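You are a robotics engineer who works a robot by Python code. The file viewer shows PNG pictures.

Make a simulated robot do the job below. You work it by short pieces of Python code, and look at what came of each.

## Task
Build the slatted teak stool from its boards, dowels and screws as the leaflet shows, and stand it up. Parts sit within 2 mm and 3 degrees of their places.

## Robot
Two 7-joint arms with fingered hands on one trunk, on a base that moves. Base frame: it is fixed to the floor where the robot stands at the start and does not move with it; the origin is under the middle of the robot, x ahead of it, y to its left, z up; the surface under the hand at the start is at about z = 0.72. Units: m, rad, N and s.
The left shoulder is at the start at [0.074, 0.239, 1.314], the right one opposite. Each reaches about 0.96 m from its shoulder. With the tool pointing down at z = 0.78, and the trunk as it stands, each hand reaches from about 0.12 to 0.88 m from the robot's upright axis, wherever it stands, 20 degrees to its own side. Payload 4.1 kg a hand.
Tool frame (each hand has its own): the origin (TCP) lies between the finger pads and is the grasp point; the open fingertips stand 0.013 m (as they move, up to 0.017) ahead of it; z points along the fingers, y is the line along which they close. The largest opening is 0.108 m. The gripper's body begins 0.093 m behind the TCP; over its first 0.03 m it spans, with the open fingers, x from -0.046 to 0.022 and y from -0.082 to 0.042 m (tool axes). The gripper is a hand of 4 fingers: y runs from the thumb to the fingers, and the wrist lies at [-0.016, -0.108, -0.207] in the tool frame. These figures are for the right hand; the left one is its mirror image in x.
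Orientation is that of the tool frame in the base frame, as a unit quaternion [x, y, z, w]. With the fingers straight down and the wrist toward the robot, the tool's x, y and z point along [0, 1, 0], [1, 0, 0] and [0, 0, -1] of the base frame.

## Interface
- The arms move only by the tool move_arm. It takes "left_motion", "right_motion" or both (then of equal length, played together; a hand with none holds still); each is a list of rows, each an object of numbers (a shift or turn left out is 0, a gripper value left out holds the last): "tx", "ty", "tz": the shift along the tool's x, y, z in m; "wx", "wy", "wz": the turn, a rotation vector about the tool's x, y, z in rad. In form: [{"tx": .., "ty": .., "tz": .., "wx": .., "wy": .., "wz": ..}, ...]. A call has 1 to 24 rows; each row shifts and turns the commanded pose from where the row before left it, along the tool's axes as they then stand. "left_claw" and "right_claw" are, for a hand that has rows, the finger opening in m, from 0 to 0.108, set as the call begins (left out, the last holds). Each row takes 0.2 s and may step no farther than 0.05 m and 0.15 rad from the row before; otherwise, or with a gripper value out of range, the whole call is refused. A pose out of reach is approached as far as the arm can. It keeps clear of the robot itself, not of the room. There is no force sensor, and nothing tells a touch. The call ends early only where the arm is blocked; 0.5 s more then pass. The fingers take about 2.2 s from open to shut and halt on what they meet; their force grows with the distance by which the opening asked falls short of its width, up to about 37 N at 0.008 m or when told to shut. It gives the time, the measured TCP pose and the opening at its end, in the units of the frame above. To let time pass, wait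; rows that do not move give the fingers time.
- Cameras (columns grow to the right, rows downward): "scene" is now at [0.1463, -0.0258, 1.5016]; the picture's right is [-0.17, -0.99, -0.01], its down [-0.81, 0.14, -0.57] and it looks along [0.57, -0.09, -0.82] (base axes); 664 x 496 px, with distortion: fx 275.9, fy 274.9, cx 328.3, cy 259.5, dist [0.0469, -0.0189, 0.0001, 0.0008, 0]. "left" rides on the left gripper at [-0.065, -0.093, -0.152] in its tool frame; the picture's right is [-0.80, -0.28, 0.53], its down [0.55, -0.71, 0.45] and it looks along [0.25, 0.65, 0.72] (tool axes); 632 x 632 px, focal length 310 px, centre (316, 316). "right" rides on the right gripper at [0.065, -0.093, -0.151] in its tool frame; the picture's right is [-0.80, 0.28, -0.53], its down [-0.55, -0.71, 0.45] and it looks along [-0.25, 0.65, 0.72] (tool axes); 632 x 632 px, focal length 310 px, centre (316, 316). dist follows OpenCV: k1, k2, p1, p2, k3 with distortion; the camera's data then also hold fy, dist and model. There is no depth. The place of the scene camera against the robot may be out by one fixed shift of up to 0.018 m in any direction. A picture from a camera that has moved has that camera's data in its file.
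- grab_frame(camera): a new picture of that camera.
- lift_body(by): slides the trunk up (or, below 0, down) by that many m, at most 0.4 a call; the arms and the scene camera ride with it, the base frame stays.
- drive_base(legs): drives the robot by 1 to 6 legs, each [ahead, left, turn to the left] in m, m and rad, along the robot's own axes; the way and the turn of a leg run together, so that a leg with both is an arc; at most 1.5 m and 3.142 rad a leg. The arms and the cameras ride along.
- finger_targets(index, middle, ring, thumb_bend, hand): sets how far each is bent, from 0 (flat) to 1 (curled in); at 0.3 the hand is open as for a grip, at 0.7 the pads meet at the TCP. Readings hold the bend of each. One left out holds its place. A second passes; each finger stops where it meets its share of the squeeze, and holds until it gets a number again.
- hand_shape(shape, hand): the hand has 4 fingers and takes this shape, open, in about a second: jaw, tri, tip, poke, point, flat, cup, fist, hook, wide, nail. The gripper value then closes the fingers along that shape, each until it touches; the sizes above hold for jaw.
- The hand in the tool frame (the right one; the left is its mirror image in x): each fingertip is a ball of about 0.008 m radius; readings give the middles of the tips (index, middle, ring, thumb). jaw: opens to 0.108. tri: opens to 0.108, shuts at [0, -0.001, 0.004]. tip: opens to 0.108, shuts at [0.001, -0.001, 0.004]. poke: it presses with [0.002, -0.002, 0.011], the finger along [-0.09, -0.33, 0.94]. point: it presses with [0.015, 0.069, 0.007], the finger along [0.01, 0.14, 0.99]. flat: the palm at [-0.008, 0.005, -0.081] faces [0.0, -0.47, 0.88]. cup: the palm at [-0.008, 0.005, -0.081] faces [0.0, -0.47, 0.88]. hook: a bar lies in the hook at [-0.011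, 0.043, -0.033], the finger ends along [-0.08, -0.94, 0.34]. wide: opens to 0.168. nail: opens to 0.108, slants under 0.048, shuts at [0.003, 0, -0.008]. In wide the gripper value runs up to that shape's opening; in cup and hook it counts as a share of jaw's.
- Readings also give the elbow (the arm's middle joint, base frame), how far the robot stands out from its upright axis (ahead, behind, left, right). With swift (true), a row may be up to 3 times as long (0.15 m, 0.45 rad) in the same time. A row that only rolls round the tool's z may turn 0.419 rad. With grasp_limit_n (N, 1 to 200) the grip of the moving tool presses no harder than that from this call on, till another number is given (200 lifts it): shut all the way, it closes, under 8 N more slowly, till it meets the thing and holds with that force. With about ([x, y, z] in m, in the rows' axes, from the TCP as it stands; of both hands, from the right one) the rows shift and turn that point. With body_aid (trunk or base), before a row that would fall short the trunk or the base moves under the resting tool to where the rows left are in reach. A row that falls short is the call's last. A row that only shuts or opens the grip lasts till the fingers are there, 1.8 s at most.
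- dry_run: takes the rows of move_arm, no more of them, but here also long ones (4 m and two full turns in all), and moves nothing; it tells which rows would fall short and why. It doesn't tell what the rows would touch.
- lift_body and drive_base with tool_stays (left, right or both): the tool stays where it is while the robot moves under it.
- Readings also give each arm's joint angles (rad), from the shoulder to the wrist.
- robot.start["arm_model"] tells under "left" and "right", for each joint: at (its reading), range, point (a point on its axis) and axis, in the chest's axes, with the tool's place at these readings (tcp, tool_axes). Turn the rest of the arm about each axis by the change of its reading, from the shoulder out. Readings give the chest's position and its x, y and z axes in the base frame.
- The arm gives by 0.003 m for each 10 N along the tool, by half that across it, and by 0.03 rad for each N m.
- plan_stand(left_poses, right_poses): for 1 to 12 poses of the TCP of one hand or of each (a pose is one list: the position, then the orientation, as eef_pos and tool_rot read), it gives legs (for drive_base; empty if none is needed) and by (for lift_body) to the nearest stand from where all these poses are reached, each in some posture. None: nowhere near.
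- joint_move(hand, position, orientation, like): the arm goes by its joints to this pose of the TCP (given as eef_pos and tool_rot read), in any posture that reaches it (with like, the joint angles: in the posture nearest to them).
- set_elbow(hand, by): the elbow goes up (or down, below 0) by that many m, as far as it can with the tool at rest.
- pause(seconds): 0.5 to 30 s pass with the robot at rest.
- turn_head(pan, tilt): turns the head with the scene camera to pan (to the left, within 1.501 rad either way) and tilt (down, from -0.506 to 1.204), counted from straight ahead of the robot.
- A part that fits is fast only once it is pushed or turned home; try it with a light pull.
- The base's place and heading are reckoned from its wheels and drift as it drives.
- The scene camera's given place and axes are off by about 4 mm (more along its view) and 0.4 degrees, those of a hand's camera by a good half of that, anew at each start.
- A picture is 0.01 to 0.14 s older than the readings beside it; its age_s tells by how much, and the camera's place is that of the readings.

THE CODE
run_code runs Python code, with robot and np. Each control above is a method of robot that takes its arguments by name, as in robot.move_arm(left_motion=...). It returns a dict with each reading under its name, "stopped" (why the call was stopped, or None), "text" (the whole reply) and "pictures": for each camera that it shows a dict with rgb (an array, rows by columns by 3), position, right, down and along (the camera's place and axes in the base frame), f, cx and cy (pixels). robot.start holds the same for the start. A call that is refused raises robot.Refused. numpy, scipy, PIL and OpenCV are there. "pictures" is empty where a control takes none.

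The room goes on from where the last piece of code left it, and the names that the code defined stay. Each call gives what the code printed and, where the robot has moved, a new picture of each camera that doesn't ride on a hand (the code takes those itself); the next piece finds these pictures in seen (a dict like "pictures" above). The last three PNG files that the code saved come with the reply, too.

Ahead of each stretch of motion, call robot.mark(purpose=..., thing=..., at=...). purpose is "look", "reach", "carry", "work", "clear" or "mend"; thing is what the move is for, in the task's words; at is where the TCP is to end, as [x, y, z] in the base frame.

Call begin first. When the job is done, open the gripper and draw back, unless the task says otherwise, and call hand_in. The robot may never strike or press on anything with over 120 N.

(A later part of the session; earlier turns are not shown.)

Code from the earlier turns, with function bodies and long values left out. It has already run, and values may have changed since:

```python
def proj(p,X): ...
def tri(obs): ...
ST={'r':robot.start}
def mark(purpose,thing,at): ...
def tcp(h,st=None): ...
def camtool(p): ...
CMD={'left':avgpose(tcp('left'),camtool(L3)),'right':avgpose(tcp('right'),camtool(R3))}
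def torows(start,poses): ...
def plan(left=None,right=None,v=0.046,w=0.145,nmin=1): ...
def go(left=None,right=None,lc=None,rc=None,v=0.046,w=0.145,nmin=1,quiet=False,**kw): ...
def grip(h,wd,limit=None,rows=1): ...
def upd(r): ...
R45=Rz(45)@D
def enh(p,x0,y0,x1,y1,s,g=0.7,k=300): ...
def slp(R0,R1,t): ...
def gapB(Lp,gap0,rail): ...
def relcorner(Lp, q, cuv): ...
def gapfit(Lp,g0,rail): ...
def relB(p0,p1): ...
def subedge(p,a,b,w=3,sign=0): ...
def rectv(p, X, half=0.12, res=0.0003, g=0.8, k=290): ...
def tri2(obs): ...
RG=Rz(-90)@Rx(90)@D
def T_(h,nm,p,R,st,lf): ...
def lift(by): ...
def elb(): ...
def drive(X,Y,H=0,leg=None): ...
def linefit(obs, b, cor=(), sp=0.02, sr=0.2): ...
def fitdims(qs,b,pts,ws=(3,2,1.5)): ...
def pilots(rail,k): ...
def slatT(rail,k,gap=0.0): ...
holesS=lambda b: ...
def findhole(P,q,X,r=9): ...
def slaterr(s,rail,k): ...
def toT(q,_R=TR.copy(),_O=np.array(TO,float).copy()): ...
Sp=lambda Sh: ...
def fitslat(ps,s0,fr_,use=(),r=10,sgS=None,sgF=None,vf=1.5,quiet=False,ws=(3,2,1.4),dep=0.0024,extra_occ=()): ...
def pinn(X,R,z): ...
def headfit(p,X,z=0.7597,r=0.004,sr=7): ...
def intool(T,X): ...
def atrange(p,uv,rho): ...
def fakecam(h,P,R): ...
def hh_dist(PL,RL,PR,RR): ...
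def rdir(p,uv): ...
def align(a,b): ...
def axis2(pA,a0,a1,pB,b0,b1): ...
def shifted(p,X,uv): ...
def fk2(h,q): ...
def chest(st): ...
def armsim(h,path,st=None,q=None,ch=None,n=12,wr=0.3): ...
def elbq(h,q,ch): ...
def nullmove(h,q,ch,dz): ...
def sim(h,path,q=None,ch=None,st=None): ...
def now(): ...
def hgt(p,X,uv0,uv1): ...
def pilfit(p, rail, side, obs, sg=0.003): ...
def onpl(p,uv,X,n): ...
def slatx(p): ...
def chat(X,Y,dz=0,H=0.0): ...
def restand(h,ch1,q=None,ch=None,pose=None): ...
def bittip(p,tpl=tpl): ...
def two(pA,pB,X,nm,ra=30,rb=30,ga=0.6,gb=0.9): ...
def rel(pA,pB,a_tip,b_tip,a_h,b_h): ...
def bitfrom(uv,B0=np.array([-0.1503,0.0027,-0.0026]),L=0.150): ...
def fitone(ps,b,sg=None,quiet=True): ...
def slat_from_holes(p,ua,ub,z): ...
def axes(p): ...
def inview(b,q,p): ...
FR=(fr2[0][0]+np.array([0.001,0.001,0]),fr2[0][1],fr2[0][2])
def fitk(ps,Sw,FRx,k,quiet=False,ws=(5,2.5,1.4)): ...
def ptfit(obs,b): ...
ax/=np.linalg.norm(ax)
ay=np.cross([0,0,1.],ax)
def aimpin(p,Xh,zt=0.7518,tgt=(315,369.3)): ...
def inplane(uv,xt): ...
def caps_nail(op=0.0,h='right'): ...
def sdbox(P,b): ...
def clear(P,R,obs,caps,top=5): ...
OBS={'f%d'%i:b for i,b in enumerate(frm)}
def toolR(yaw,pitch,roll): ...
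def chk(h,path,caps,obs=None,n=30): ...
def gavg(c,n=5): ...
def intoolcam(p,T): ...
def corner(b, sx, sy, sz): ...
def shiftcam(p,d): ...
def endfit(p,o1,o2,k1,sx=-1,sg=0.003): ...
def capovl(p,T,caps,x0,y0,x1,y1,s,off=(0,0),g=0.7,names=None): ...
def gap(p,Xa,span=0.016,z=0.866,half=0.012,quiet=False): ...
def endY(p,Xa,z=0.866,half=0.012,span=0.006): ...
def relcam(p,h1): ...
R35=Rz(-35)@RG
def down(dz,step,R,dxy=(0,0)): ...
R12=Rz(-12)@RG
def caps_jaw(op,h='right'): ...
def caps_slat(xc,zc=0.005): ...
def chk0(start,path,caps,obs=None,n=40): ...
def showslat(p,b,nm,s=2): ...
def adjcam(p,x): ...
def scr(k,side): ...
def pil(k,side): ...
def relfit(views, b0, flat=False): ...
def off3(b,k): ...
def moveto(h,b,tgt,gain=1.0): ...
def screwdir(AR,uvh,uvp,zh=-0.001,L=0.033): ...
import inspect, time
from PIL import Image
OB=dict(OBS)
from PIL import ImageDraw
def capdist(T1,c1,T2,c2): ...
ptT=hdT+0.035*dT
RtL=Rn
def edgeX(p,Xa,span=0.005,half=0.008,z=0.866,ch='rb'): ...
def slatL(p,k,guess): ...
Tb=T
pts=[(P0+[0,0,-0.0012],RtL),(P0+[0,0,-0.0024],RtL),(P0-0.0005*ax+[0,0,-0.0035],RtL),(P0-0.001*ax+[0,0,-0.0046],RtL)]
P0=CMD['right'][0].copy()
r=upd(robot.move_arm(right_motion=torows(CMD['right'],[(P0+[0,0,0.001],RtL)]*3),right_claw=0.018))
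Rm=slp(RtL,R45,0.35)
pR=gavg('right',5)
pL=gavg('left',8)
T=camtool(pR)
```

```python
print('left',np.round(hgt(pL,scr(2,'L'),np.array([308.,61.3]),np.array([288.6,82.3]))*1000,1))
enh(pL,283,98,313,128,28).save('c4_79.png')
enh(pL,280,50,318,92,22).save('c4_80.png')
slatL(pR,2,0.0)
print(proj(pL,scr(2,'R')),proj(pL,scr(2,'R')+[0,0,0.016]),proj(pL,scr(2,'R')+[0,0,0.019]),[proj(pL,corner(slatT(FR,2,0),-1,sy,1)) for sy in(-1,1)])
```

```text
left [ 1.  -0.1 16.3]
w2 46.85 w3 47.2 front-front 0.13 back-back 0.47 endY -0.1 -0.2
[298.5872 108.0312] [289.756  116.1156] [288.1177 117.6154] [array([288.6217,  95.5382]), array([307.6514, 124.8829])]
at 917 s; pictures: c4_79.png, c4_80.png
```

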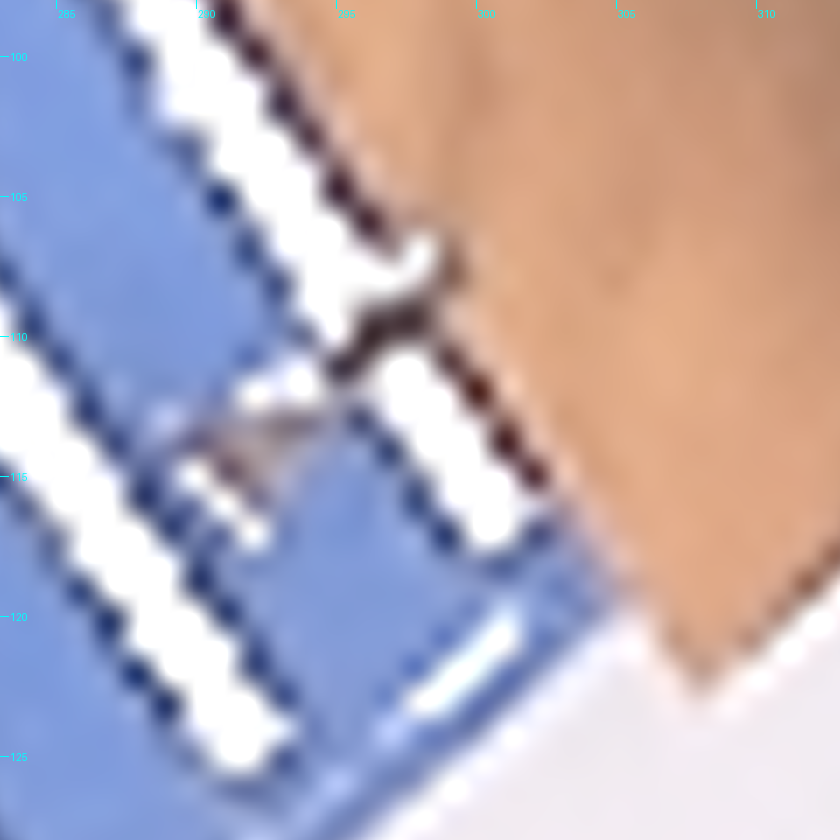

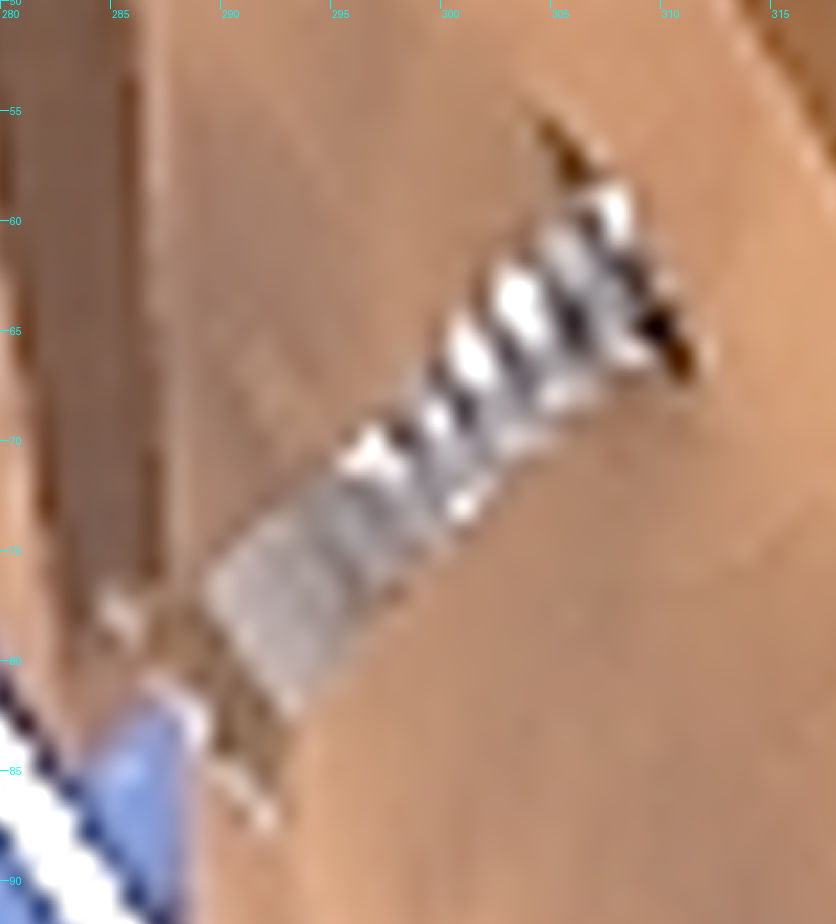

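```python
OBS['s3']=slatT(FR,2,0) if len(slatT(FR,2,0))==3 else (slatT(FR,2,0)[0],slatT(FR,2,0)[1],[0.35,0.046,0.016])
OBS.pop('Dd',None)
OB=dict(OBS)
for s_ in 'LR': OB['scr'+s_]=(scr(2,s_)+[0,0,0.009],np.eye(3),[0.008,0.008,0.018])
VR=np.array([scr(2,'R')[0]+0.04,scr(2,'R')[1]-0.15,0.915])
pathR=[(np.array([0.175,0.0,0.935]),slp(CMD['right'][1],R45,0.6)),(np.array([0.19,-0.18,0.93]),R45),(VR,R45)]
pathL=[(np.array([0.31,0.185,0.91]),RG),(np.array([0.352,0.179,0.893]),RG)]
chk('right',pathR,caps_nail(0.018),OB)
chk('left',pathL+[(np.array([0.403,0.1785,0.878]),RG)],caps_jaw(0.075,'left'),{k:v for k,v in OB.items() if k not in('drv',)})
sim('left',pathL+[(np.array([0.403,0.1785,0.878]),RG),(np.array([0.403,0.1785,0.955]),RG)],st=now())
print(R35,R12)
```

```text
[((31.7, 'th1', 'scrL'), np.float64(0.0)), ((38.2, 'th1', 'scrL'), np.float64(0.03)), ((45.9, 'th1', 'scrR'), np.float64(0.66)), ((46.2, 'th1', 'scrR'), np.float64(0.62)), ((47.0, 'th1', 'scrL'), np.float64(0.07)), ((47.7, 'idx1', 'scrR'), np.float64(0.69))]
[((7.3, 'th1', 'yel'), np.float64(1.0)), ((8.8, 'th1', 'yel'), np.float64(0.97)), ((10.2, 'th1', 'yel'), np.float64(0.93)), ((11.6, 'th1', 'yel'), np.float64(0.9)), ((13.7, 'th1', 'yel'), np.float64(0.86)), ((17.4, 'th1', 'yel'), np.float64(0.83))]
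  [0.31  0.185 0.91 ] [ 0.82  1.02 -1.86  1.25 -1.79 -1.05  1.64] elb [-0.     0.394  1.227] wr [0.1  0.29 0.93] mg 0.70 j3
  [0.352 0.179 0.893] [ 0.84  0.92 -1.86  1.06 -1.81 -1.04  1.75] elb [0.021 0.364 1.209] wr [0.15 0.29 0.91] mg 0.71 j3
  [0.403 0.178 0.878] [ 0.87  0.78 -1.87  0.8  -1.85 -1.04  1.92] elb [0.043 0.322 1.188] wr [0.2  0.29 0.89] mg 0.70 j3
  [0.403 0.178 0.955] [ 0.97  0.96 -1.86  1.11 -1.81 -0.94  1.81] elb [0.04  0.368 1.254] wr [0.2  0.29 0.97] mg 0.70 j3
[[ 0.     -0.5736  0.8192]
 [-0.     -0.8192 -0.5736]
 [ 1.      0.     -0.    ]] [[ 0.     -0.2079  0.9781]
 [-0.     -0.9781 -0.2079]
 [ 1.      0.     -0.    ]]
at 917 s; pictures: none, as the robot has not moved
```

```python
Pv=np.array([0.195,-0.20,0.915])
mark('clear','screw for slat 3',Pv)
go(right=[(np.array([0.175,0.0,0.93]),slp(CMD['right'][1],R45,0.6)),(Pv,R45)])
time.sleep(0.4)
pR=gavg('right',6); pL=gavg('left',8)
h1,uv1,_=headfit(pR,scr(0,'R'),z=0.866,sr=10); h2,uv2,_=headfit(pR,scr(1,'R'),z=0.866,sr=8)
sc=np.linalg.norm(h2-h1)/0.058; tg=h2+(h2-h1); print(h1,h2,sc,tg)
u_=np.round(proj(pR,tg+[0,0,0.008])).astype(int)
im=enh(pR,u_[0]-20,u_[1]-20,u_[0]+20,u_[1]+20,22); dr=ImageDraw.Draw(im)
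for dz,col in [(0,(0,255,0)),(0.016*sc,(255,255,0)),(0.019*sc,(255,0,0))]:
    for t in np.linspace(0,2*np.pi,40):
        q=(proj(pR,tg+[0,0,dz]+0.0041*np.array([np.cos(t),np.sin(t),0]))-(u_-20))*22
        dr.ellipse([q[0]-1.5,q[1]-1.5,q[0]+1.5,q[1]+1.5],fill=col)
im.save('c4_81.png')
gap(pR,h2+0.029*ax); gap(pR,h1+0.029*ax)
print(endY(pR,h1-0.0354*sc*ay),endY(pR,h2-0.0354*sc*ay),endY(pR,tg-0.0354*sc*ay))
hh,uvh,_=headfit(pR,tg,z=0.866+0.016*sc,sr=6); print(uvh,np.round((hh-tg)*1000,1))
```

```text
rows 9 t 919.2
right tcp [ 0.195  -0.2037  0.9158] off(mm) [-0.  -3.7  0.8] rot(mrad) [-2. -2. -3.] grip 0.0192 q [ 1.32  0.8  -2.16  1.98 -0.1  -0.61  1.83]
[ 0.0589 -0.1709  0.866 ] [ 0.1173 -0.1688  0.866 ] 1.0073012376443566 [ 0.1757 -0.1668  0.866 ]
edges -5.7 6.6 gap 12.3 grad [-4.6  5.7]
edges -6.3 5.7 gap 12.0 grad [-8.6  6.2]
-0.7 -1.3 -1.9
[248.0118 352.6051] [ 2.4 -2.3 16.1]
at 919 s; pictures: scene, c4_81.png
```

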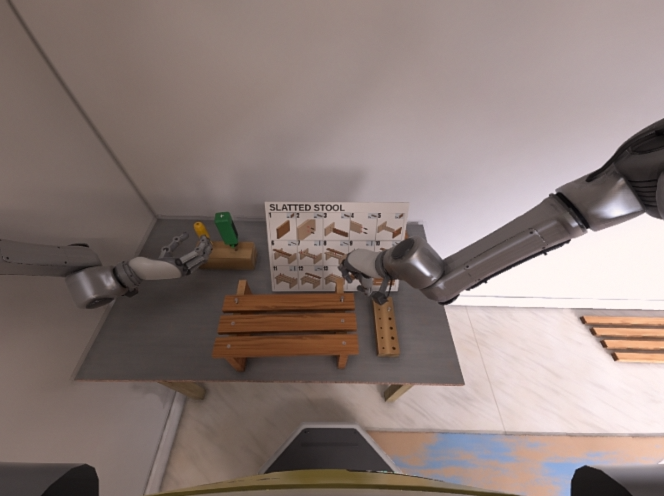

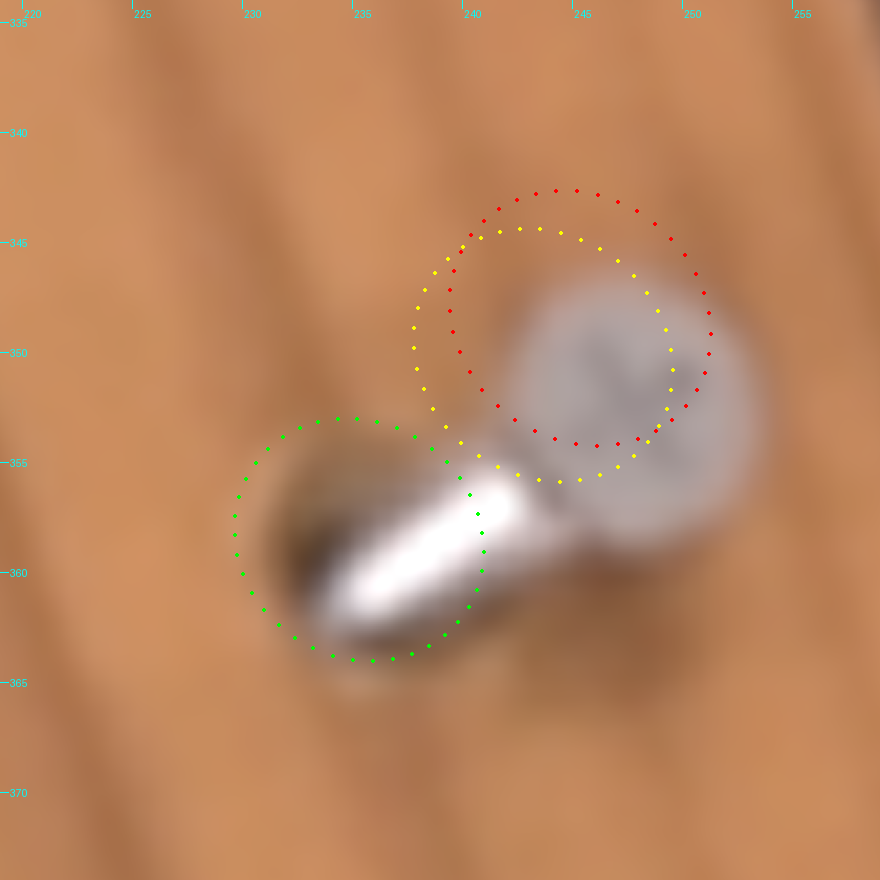

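```python
leanR=np.array([0.0024,-0.0023,0])
mark('reach','power driver',[0.403,0.1785,0.878])
go(left=pathL,right=[(VR,R45)],lc=0.075,v=0.03)
time.sleep(0.4)
pL=gavg('left',5)
Image.fromarray(np.asarray(pL['rgb']).astype(np.uint8)).save('c4_82.png')
T=camtool(pL)
print([np.round(proj(pL,np.array([0.402,0.179,z])),1) for z in (0.788,0.83,0.88,0.95)])
```

```text
rows 6 t 921.5
left tcp [0.3523 0.1811 0.892 ] off(mm) [ 0.3  2.1 -1. ] rot(mrad) [ 5. -5. -8.] grip 0.0765 q [ 0.83  0.92 -1.88  1.04 -1.82 -1.09  1.77]
right tcp [ 0.215  -0.3203  0.9153] off(mm) [-1.  -3.8  0.3] rot(mrad) [-6. -1. -3.] grip 0.0192 q [ 1.24  1.05 -2.13  1.91 -0.25 -0.35  1.78]
[array([490.5, 317.8]), array([431.9, 352.5]), array([369.5, 389.4]), array([293.2, 434.6])]
at 922 s; pictures: scene, c4_82.png
```

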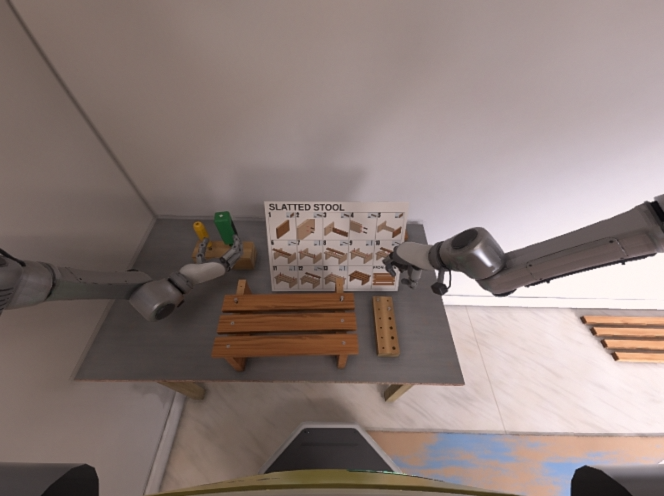

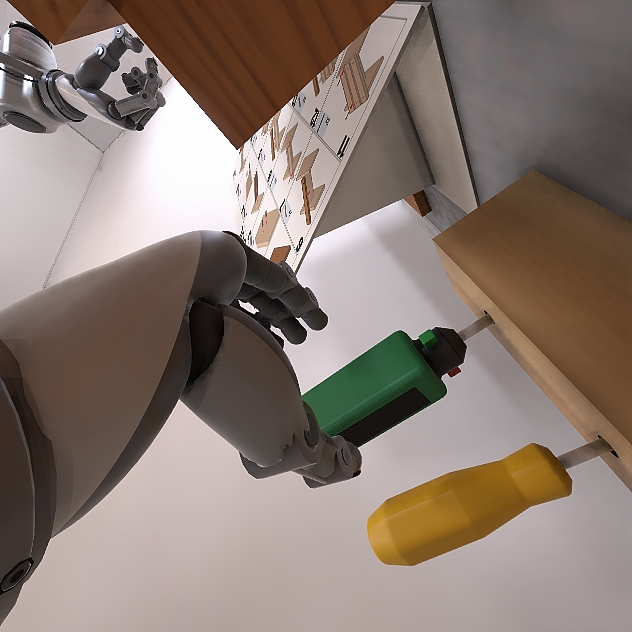

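```python
go(left=[(np.array([0.38,0.1772,0.885]),RG),(np.array([0.403,0.177,0.8785]),RG)],v=0.02)
r=grip('left',0.02,limit=200)
upd(robot.pause(seconds=0.5))
print(ST['r']['left_grip_width'])
mark('carry','power driver',[0.403,0.177,0.96])
go(left=[(np.array([0.403,0.177,0.96]),RG)],v=0.02)
time.sleep(0.4)
pL=gavg('left',5); T=camtool(pL)
print(ST['r']['left_grip_width'],proj(pL,T[0]+T[1]@np.array([-0.152,-0.0035,-0.003])))
Image.fromarray(np.asarray(pL['rgb']).astype(np.uint8)).save('c4_83.png')
```

```text
rows 3 t 922.6
left tcp [0.404  0.1753 0.8766] off(mm) [ 1.  -1.7 -1.9] rot(mrad) [  3.  -5. -10.] grip 0.0765 q [ 0.85  0.78 -1.88  0.78 -1.86 -1.08  1.92]
left grip 0.0277 bend [0.58, 0.58, 0.58, 0.55] tips [[-0.0093, 0.0238, 0.0044], [0.0092, 0.0239, 0.0043], [0.0269, 0.0241, 0.0004], [0.0019, -0.0285, 0.0027]]
0.0278
rows 6 t 928.0
left tcp [0.4001 0.1761 0.9605] off(mm) [-2.9 -0.9  0.5] rot(mrad) [  1.  -2. -10.] grip 0.0272 q [ 0.96  0.99 -1.86  1.14 -1.82 -0.97  1.8 ]
0.0272 [584.7203 220.6701]
at 928 s; pictures: scene, c4_83.png
```

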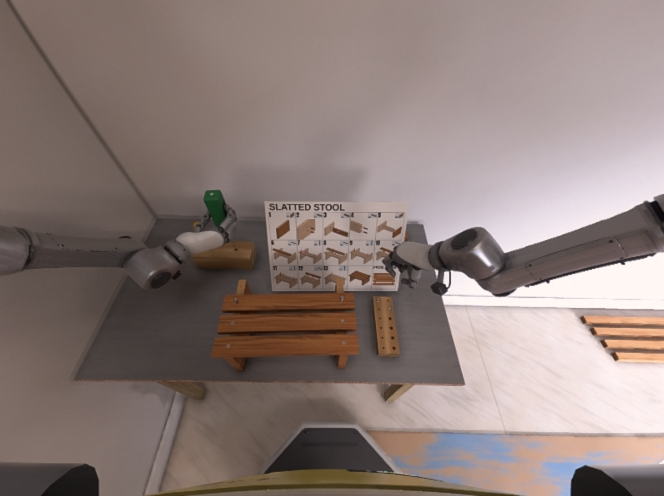

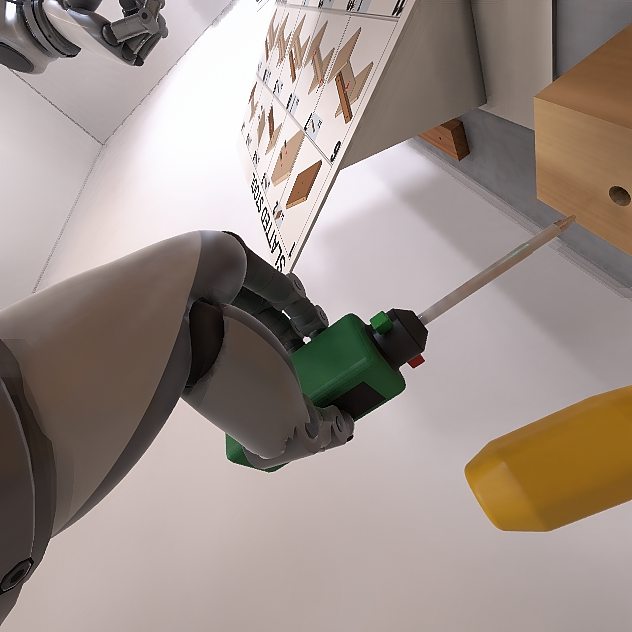

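```python
BT=bitfrom(np.array([575.,216.5]),L=0.1515); print(BT)
hR=scr(2,'R')+leanR+[0,0,0.016]
Ph=hR+[0,0,0.012]-R35@BT
path=[(np.array([0.385,0.175,1.01]),RG),(np.array([0.28,0.12,1.07]),slp(RG,R35,0.3)),(np.array([0.2,-0.08,1.07]),slp(RG,R35,0.85)),(Ph+[0,0,0.008],R35),(Ph,R35)]
capsD=caps_jaw(0.028,'left')+[('bit',np.array([-0.05,0,0]),BT,0.004),('body',np.array([0.08,0,0]),np.array([-0.04,0,0]),0.025)]
chk('left',path,capsD,{k:v for k,v in OB.items() if k not in('drv',)},n=50)
print(capdist((Ph-[0,0,0.04],R35),capsD,CMD['right'],caps_nail(0.018)))
sim('left',path+[(Ph-[0,0,0.04],R35)],st=now())
```

```text
[-0.1515  0.0013 -0.0028]
[((6.0, 'bit', 'scrR'), np.float64(1.0)), ((14.8, 'bit', 'scrR'), np.float64(0.98)), ((16.5, 'bit', 'blk'), np.float64(0.0)), ((18.4, 'bit', 'scrR'), np.float64(0.96)), ((21.6, 'bit', 'scrR'), np.float64(0.94)), ((26.6, 'bit', 'scrR'), np.float64(0.92))]
(0.0805, 'body', 'idx3')
  [0.385 0.175 1.01 ] [ 1.03  1.1  -1.85  1.34 -1.77 -0.88  1.72] elb [0.023 0.395 1.299] wr [0.18 0.28 1.03] mg 0.72 j3
  [0.28 0.12 1.07] [ 1.09  1.29 -1.9   1.75 -1.84 -0.84  1.6 ] elb [-0.016  0.433  1.351] wr [0.1  0.26 1.09] mg 0.67 j3
  [ 0.2  -0.08  1.07] [ 1.11  1.02 -1.87  1.9  -1.82 -0.69  1.39] elb [0.053 0.367 1.306] wr [0.07 0.12 1.09] mg 0.62 j4
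  [ 0.181 -0.169  1.053] [ 1.09  0.81 -1.83  1.83 -1.76 -0.63  1.3 ] elb [0.085 0.308 1.265] wr [0.07 0.04 1.07] mg 0.68 j4
  [ 0.181 -0.169  1.045] [ 1.08  0.8  -1.83  1.81 -1.77 -0.64  1.31] elb [0.085 0.305 1.26 ] wr [0.07 0.04 1.06] mg 0.70 j4
  [ 0.181 -0.169  1.005] [ 1.04  0.75 -1.86  1.71 -1.84 -0.69  1.35] elb [0.084 0.292 1.238] wr [0.07 0.04 1.02] mg 0.70 j3
at 928 s; pictures: none, as the robot has not moved
```

```python
mark('carry','power driver',Ph)
go(left=path)
time.sleep(0.5)
pL=gavg('left',5); pR=gavg('right',5)
two(pL,pR,hR+[0,0,0.002],'c4_84.png',ra=45,rb=30)
print(elb())
```

```text
rows 15 t 932.2
left tcp [ 0.1781 -0.1666  1.0433] off(mm) [-3.4  2.8 -2.1] rot(mrad) [ 4. -6. -9.] grip 0.0273 q [ 1.07  0.82 -1.86  1.83 -1.8  -0.66  1.29]
elbows [0.077 0.284 1.263] [ 0.053 -0.656  1.345]
None
at 932 s; pictures: scene, c4_84.png
```

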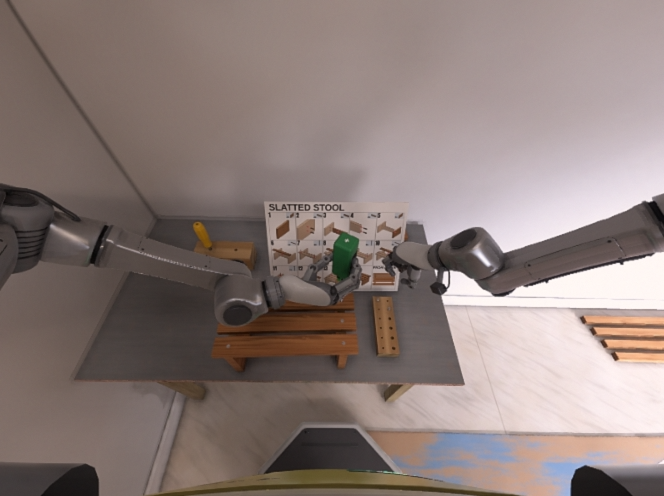

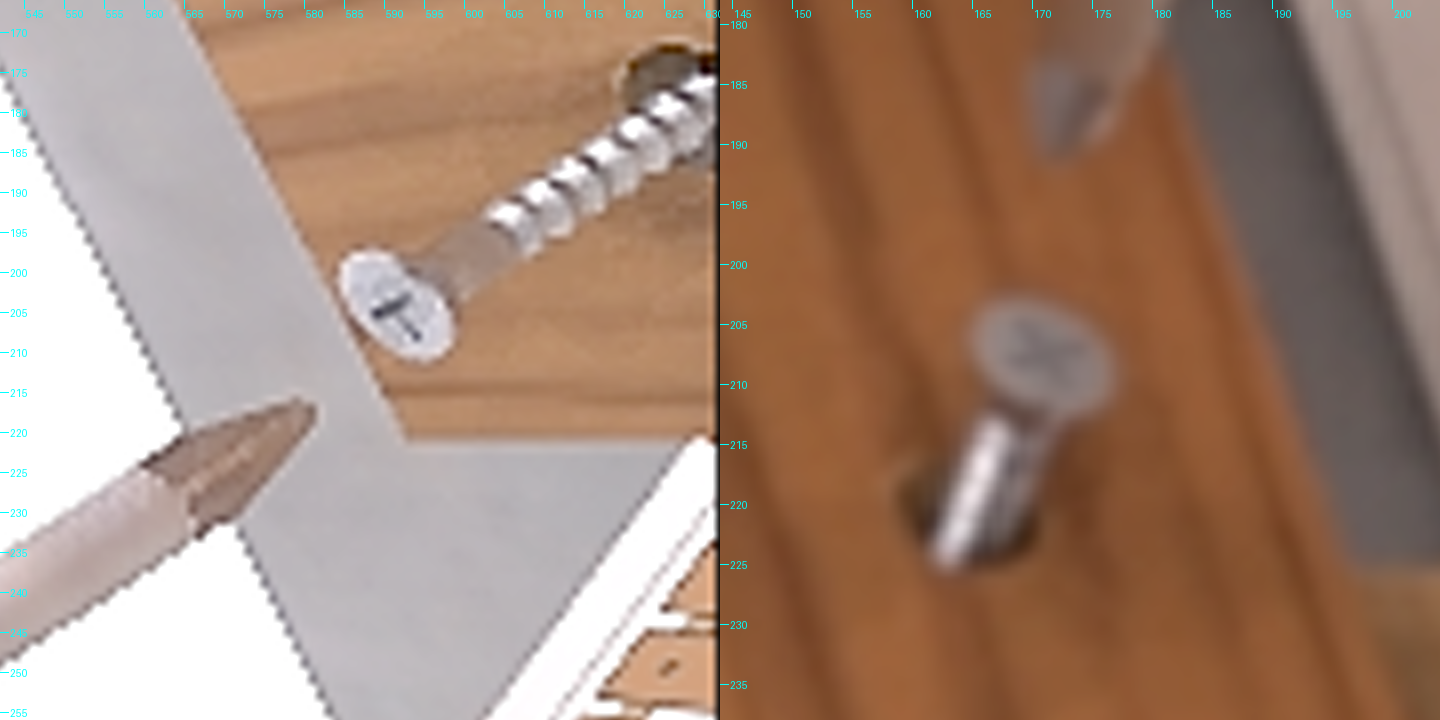

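```python
dv,tp,hd=rel(pL,pR,np.array([580.7,217.]),np.array([172.2,191.2]),np.array([591.5,204.]),np.array([170.8,207.7]))
ho,res=tri([(pL,(630.,181.)),(pR,(164.7,220.3))]); print('hole',ho,res,np.round((hd-ho)*1000,1))
T=camtool(pL); print(intool(T,tp))
P1=CMD['left'][0]+dv+[0,0,0.003]
mark('work','right screw of slat 3',P1+[0,0,-0.025])
go(left=[(P1+[0,0,0.002],R35),(P1,R35)],v=0.006)
time.sleep(0.5)
pL=gavg('left',5); pR=gavg('right',5)
two(pL,pR,hR+[0,0,0.0],'c4_85.png',ra=30,rb=24)
```

```text
tip [ 0.1766 -0.1611  0.8919] head [ 0.1764 -0.1673  0.8822] head-tip mm [-0.2 -6.2 -9.7] res [-0.1  2.2 -1.4  0.4] [ 0.   1.6 -1.   0.3]
hole [ 0.1758 -0.1653  0.8662] [array([0. , 0.7]), array([-0.4,  0.1])] [ 0.6 -1.9 16. ]
[-0.1509 -0.0025 -0.0043]
rows 2 t 933.1
left tcp [ 0.1773 -0.1734  1.0372] off(mm) [-4.   2.1 -1.4] rot(mrad) [ 2. -2. -3.] grip 0.0273 q [ 1.06  0.8  -1.85  1.81 -1.79 -0.66  1.28]
at 933 s; pictures: scene, c4_85.png
```

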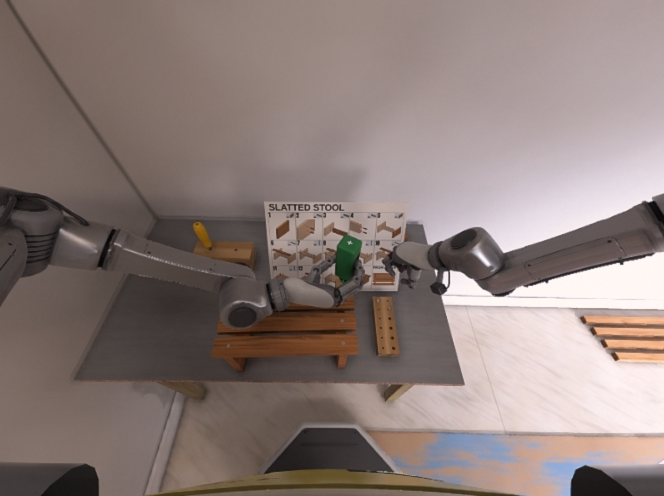

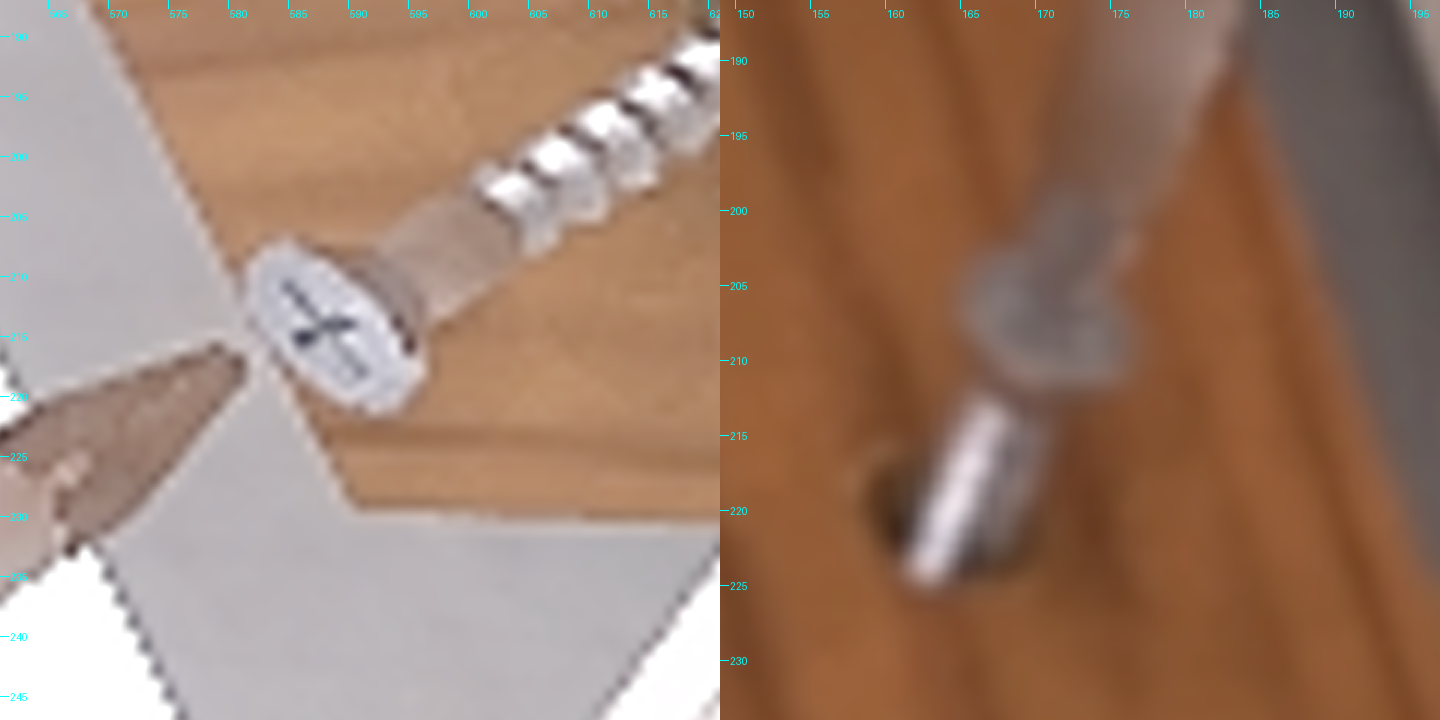

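```python
dv,tp,hd=rel(pL,pR,np.array([580.7,217.]),np.array([170.8,206.6]),np.array([588.,214.]),np.array([170.6,207.]))
dxy=np.clip(dv[:2],-0.002,0.002)*0.8; print(dxy)
r=down(0.008,0.0015,R35,dxy)
time.sleep(0.4)
pL=gavg('left',3); pR=gavg('right',3)
two(pL,pR,hR+[0,0,-0.004],'c4_86.png',ra=30,rb=24)
```

```text
tip [ 0.1758 -0.1689  0.8855] head [ 0.1761 -0.1674  0.8834] head-tip mm [ 0.3  1.4 -2.1] res [-0.   0.5 -0.3  0.1] [-0.   1.1 -0.7  0.2]
[0.0002 0.0012]
stopped None lag [-2.8  1.3 -0. ]
at 935 s; pictures: scene, c4_86.png
```

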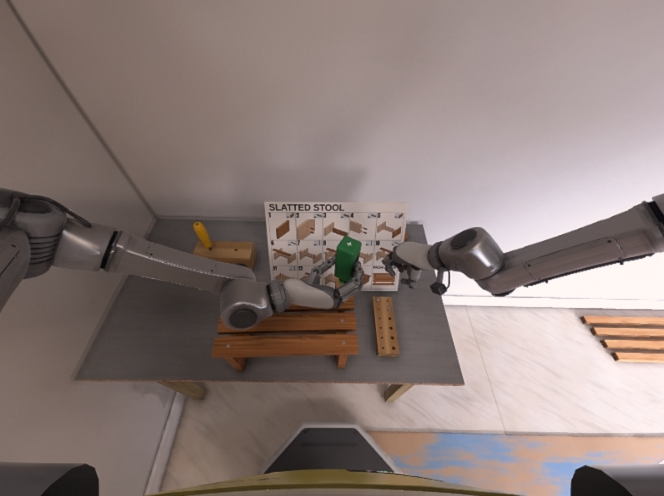

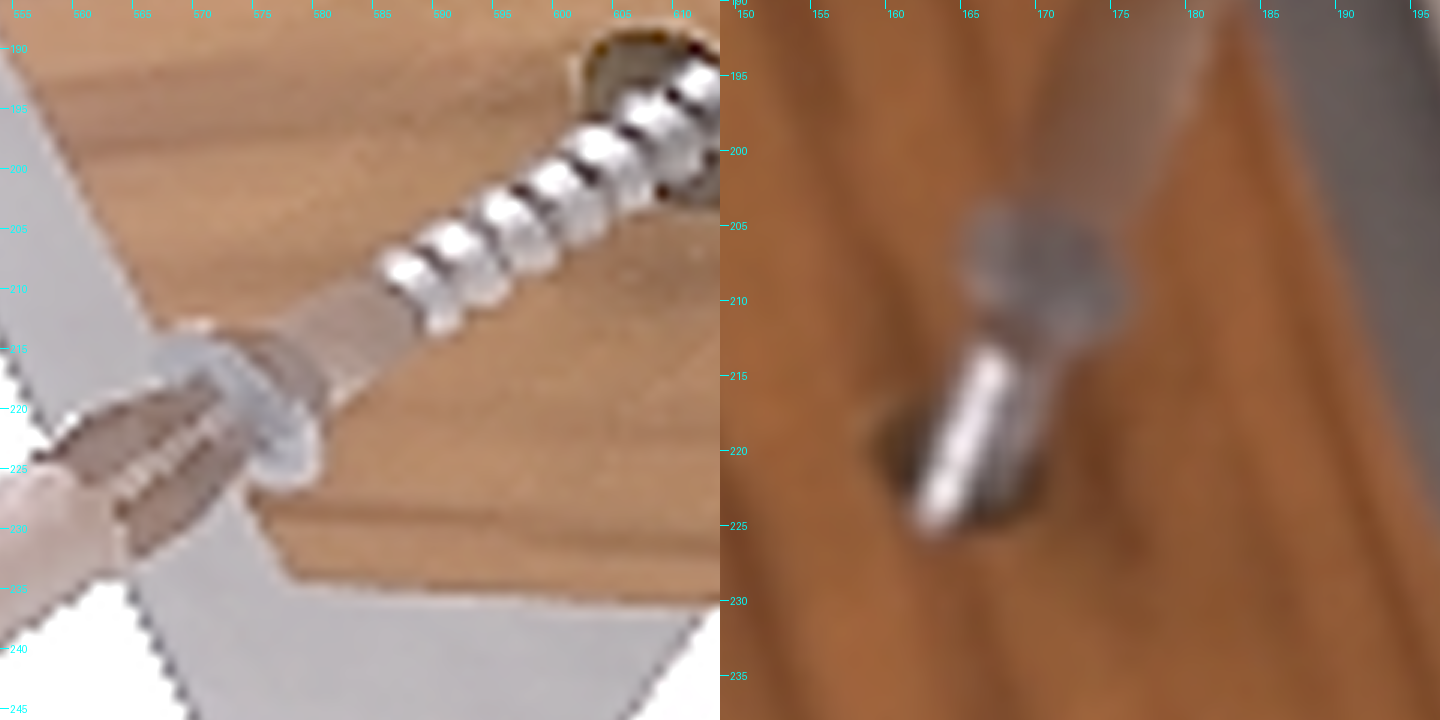

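```python
r=down(0.013,0.001,R35,(-0.0015,0.002))
time.sleep(0.4)
pL=gavg('left',3); pR=gavg('right',3)
two(pL,pR,hR+[0,0,-0.012],'c4_87.png',ra=30,rb=24)
```

```text
stopped None lag [-4.3 -0.4  5. ]
at 941 s; pictures: scene, c4_87.png
```

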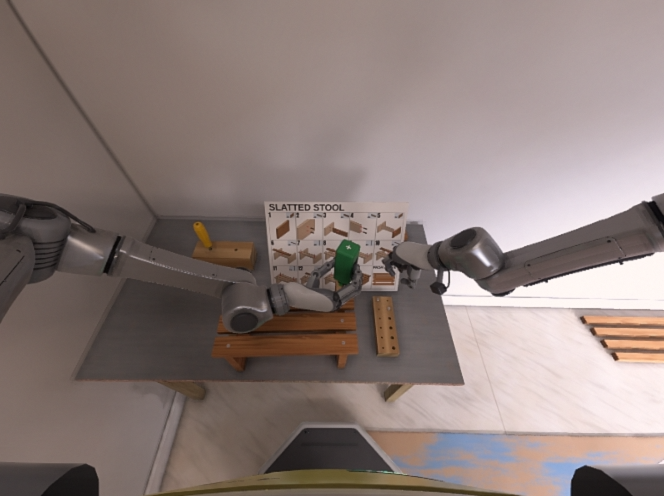

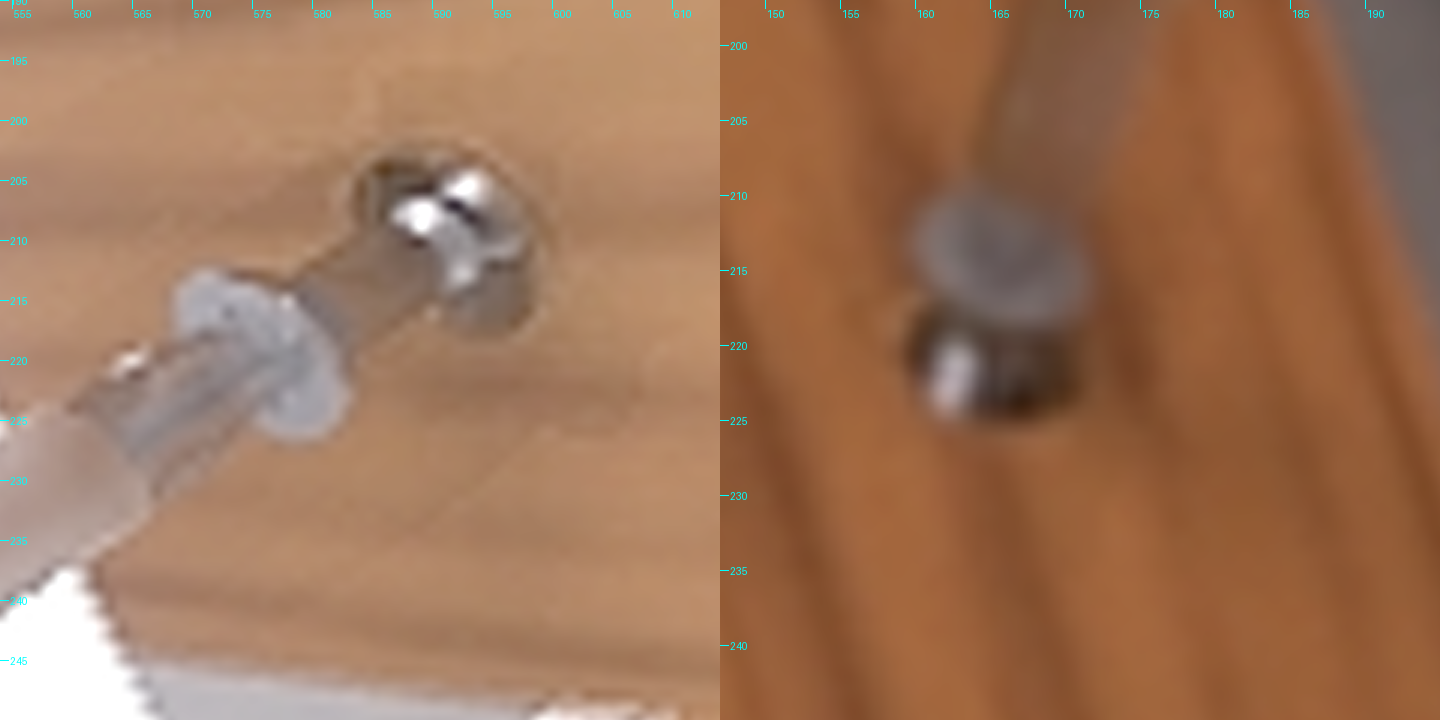

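```python
r=down(0.0105,0.0007,R35,(0.0008,0))
time.sleep(0.4)
pL=gavg('left',3); pR=gavg('right',3)
two(pL,pR,hR+[0,0,-0.016],'c4_88.png',ra=30,rb=24)
```

```text
stopped None lag [-2.7 -1.4  6.4]
at 946 s; pictures: scene, c4_88.png
```

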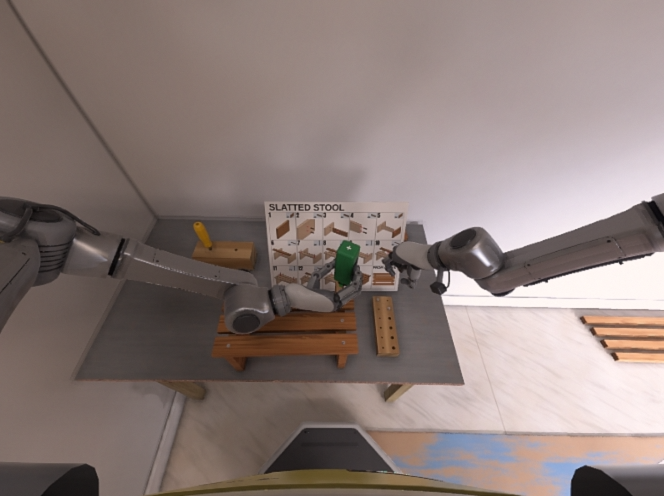

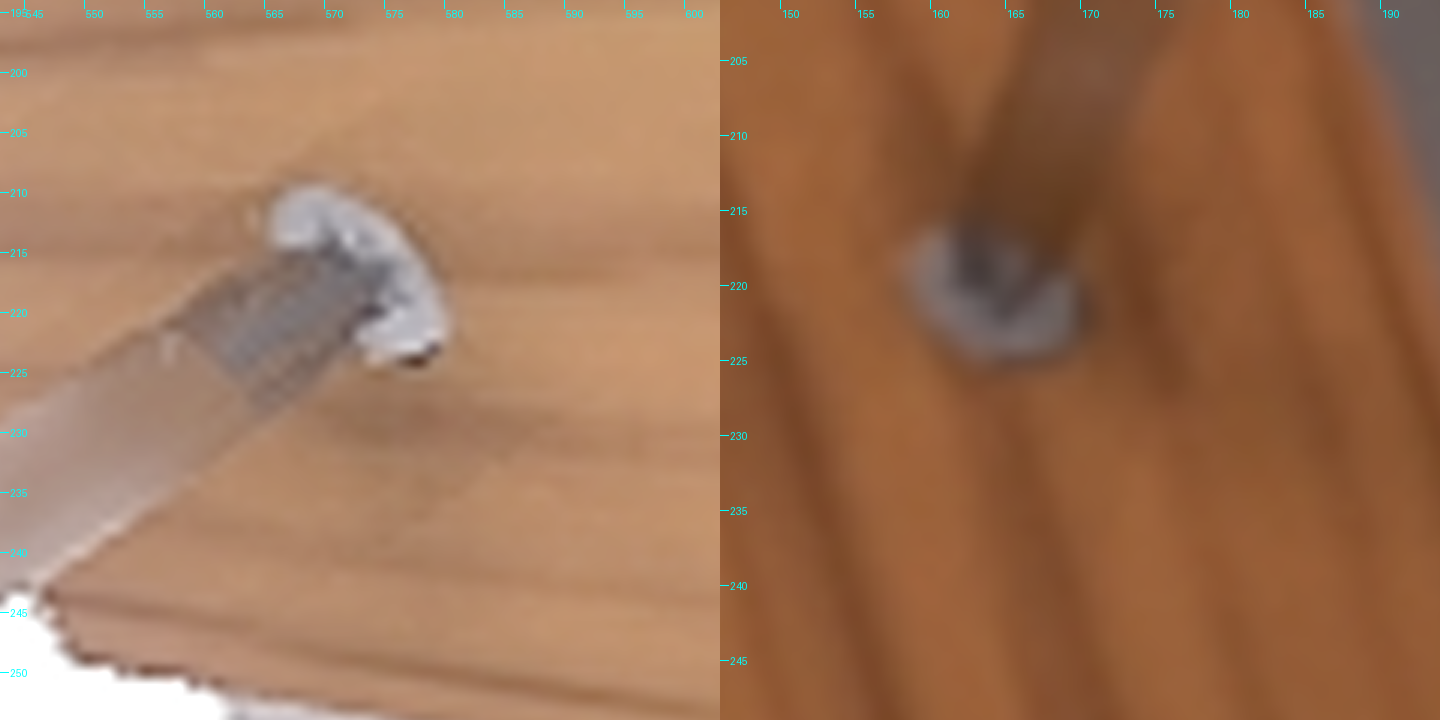

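```python
z0=tcp('left')[0][2]
r=down(0.002,0.0007,R35); print('sank',round((z0-tcp('left')[0][2])*1000,2))
hL=scr(2,'L')+[0.0012,0,0.016]
BT=np.array([-0.1509,-0.0025,-0.0043])
P0=CMD['left'][0].copy()
Ph=hL+[0.003,-0.002,0.013]-R12@BT
VL=np.array([scr(2,'L')[0]+0.02,scr(2,'L')[1]-0.145,0.907])
pathL=[(P0+[0,0,0.02],R35),(P0+[0,0.01,0.05],R35),(np.array([0.172,0.0,1.06]),slp(R35,R12,0.6)),(Ph+[0,-0.01,0.008],R12),(Ph,R12)]
pathR=[(VR+[0,0.003,0.003],R45),(VR+[-0.003,0.02,0.008],R45),(np.array([0.195,-0.17,0.915]),R45),(VL+[0,-0.02,0.003],R45),(VL,R45)]
ps,rs,n=plan(pathL,pathR)
print(n,min(capdist(a,capsD,b,caps_nail(0.018)) for a,b in zip(ps['left'],ps['right'])),capdist((Ph-[0,0,0.04],R12),capsD,(VL,R45),caps_nail(0.018)))
sim('left',pathL+[(Ph-[0,0,0.04],R12)],st=now()); sim('right',pathR[-1:],st=now())
```

```text
stopped None lag [-2.3  0.2  7.2]
sank 1.2
10 (0.0471, 'body', 'idx3') (0.0662, 'body', 'idx3')
  [ 0.181 -0.172  1.025] [ 1.06  0.77 -1.84  1.75 -1.81 -0.66  1.33] elb [0.083 0.296 1.248] wr [0.07 0.04 1.04] mg 0.72 j3
  [ 0.181 -0.162  1.055] [ 1.1   0.83 -1.83  1.83 -1.78 -0.63  1.32] elb [0.081 0.312 1.27 ] wr [0.07 0.05 1.07] mg 0.68 j4
  [0.172 0.    1.06 ] [ 0.99  1.18 -1.88  1.98 -1.8  -0.78  1.28] elb [-0.004  0.417  1.305] wr [0.02 0.18 1.08] mg 0.53 j4
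  [0.173 0.097 1.055] [ 0.93  1.34 -1.91  1.97 -1.83 -0.9   1.34] elb [-0.052  0.452  1.329] wr [-0.01  0.25  1.07] mg 0.55 j4
  [0.173 0.107 1.047] [ 0.93  1.35 -1.91  1.94 -1.86 -0.92  1.38] elb [-0.054  0.453  1.328] wr [-0.01  0.26  1.06] mg 0.58 j4
  [0.173 0.107 1.007] [ 0.87  1.27 -1.92  1.83 -1.88 -0.97  1.38] elb [-0.043  0.442  1.298] wr [-0.01  0.26  1.02] mg 0.65 j3
  [ 0.185 -0.033  0.907] [ 1.41  0.39 -2.11  1.82  0.17 -0.72  1.87] elb [ 0.148 -0.375  1.332] wr [ 0.12 -0.12  1.11] mg 0.46 j3
at 947 s; pictures: scene
```

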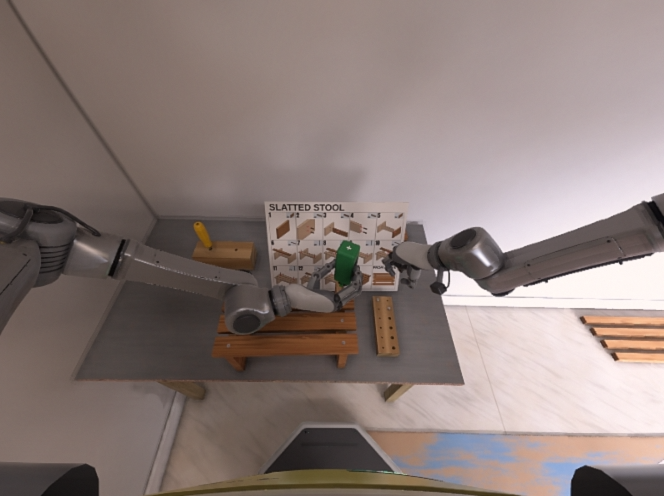

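```python
pL=gavg('left',3); pR=gavg('right',3)
two(pL,pR,hR+[0,0,-0.016],'c4_89.png',ra=30,rb=24)
```

```text
at 947 s; pictures: c4_89.png
```

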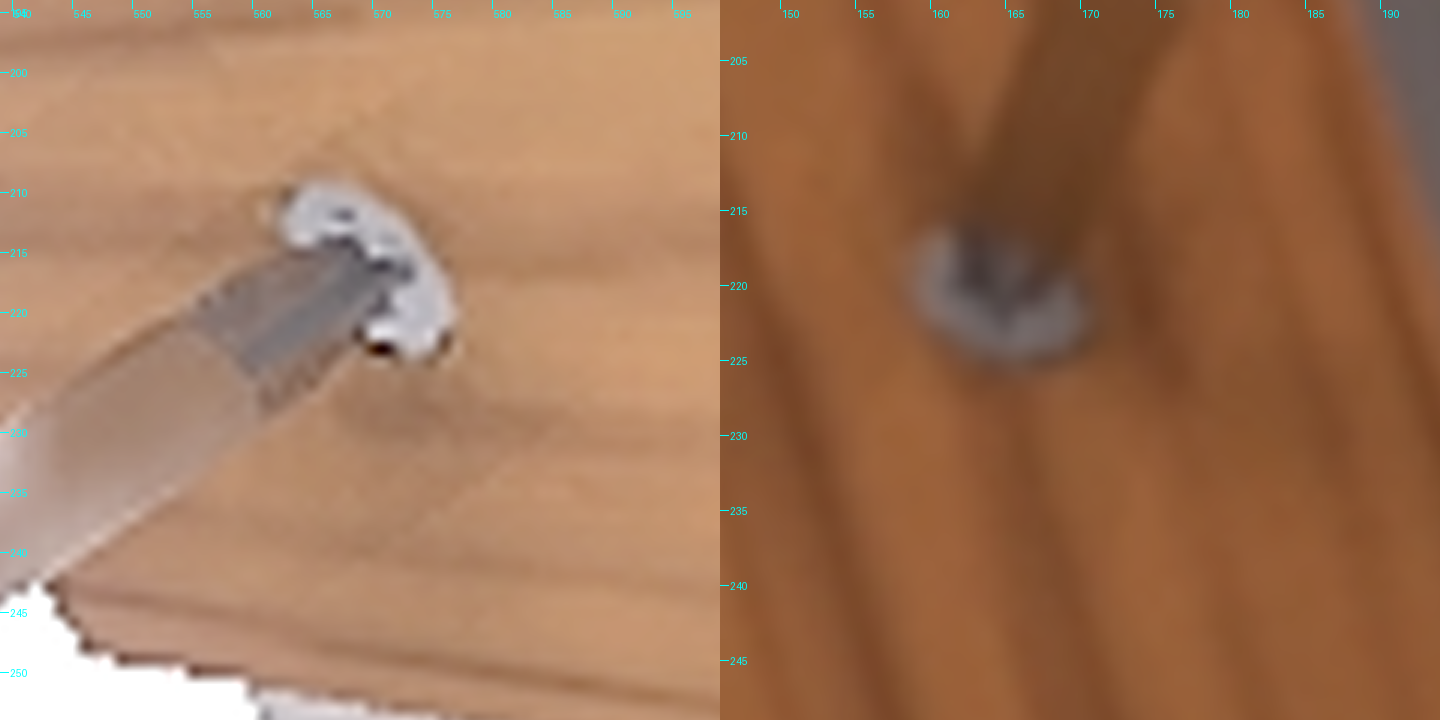

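```python
mark('carry','power driver',Ph)
go(left=pathL,right=pathR,v=0.035)
time.sleep(0.5)
pL=gavg('left',5); pR=gavg('right',5)
two(pL,pR,hL+[0,0,0.002],'c4_90.png',ra=45,rb=30)
elb()
```

```text
rows 13 t 951.1
left tcp [0.1706 0.1078 1.0465] off(mm) [-2.6  0.7 -0.2] rot(mrad) [-1. -4. -8.] grip 0.0279 q [ 0.92  1.36 -1.94  1.94 -1.9  -0.96  1.38]
right tcp [ 0.1851 -0.0351  0.9071] off(mm) [-0.3 -2.5  0.1] rot(mrad) [-2. -0. -3.] grip 0.0192 q [ 1.41  0.39 -2.1   1.84  0.17 -0.77  1.87]
elbows [-0.064  0.425  1.34 ] [ 0.153 -0.419  1.314]
at 951 s; pictures: scene, c4_90.png
```

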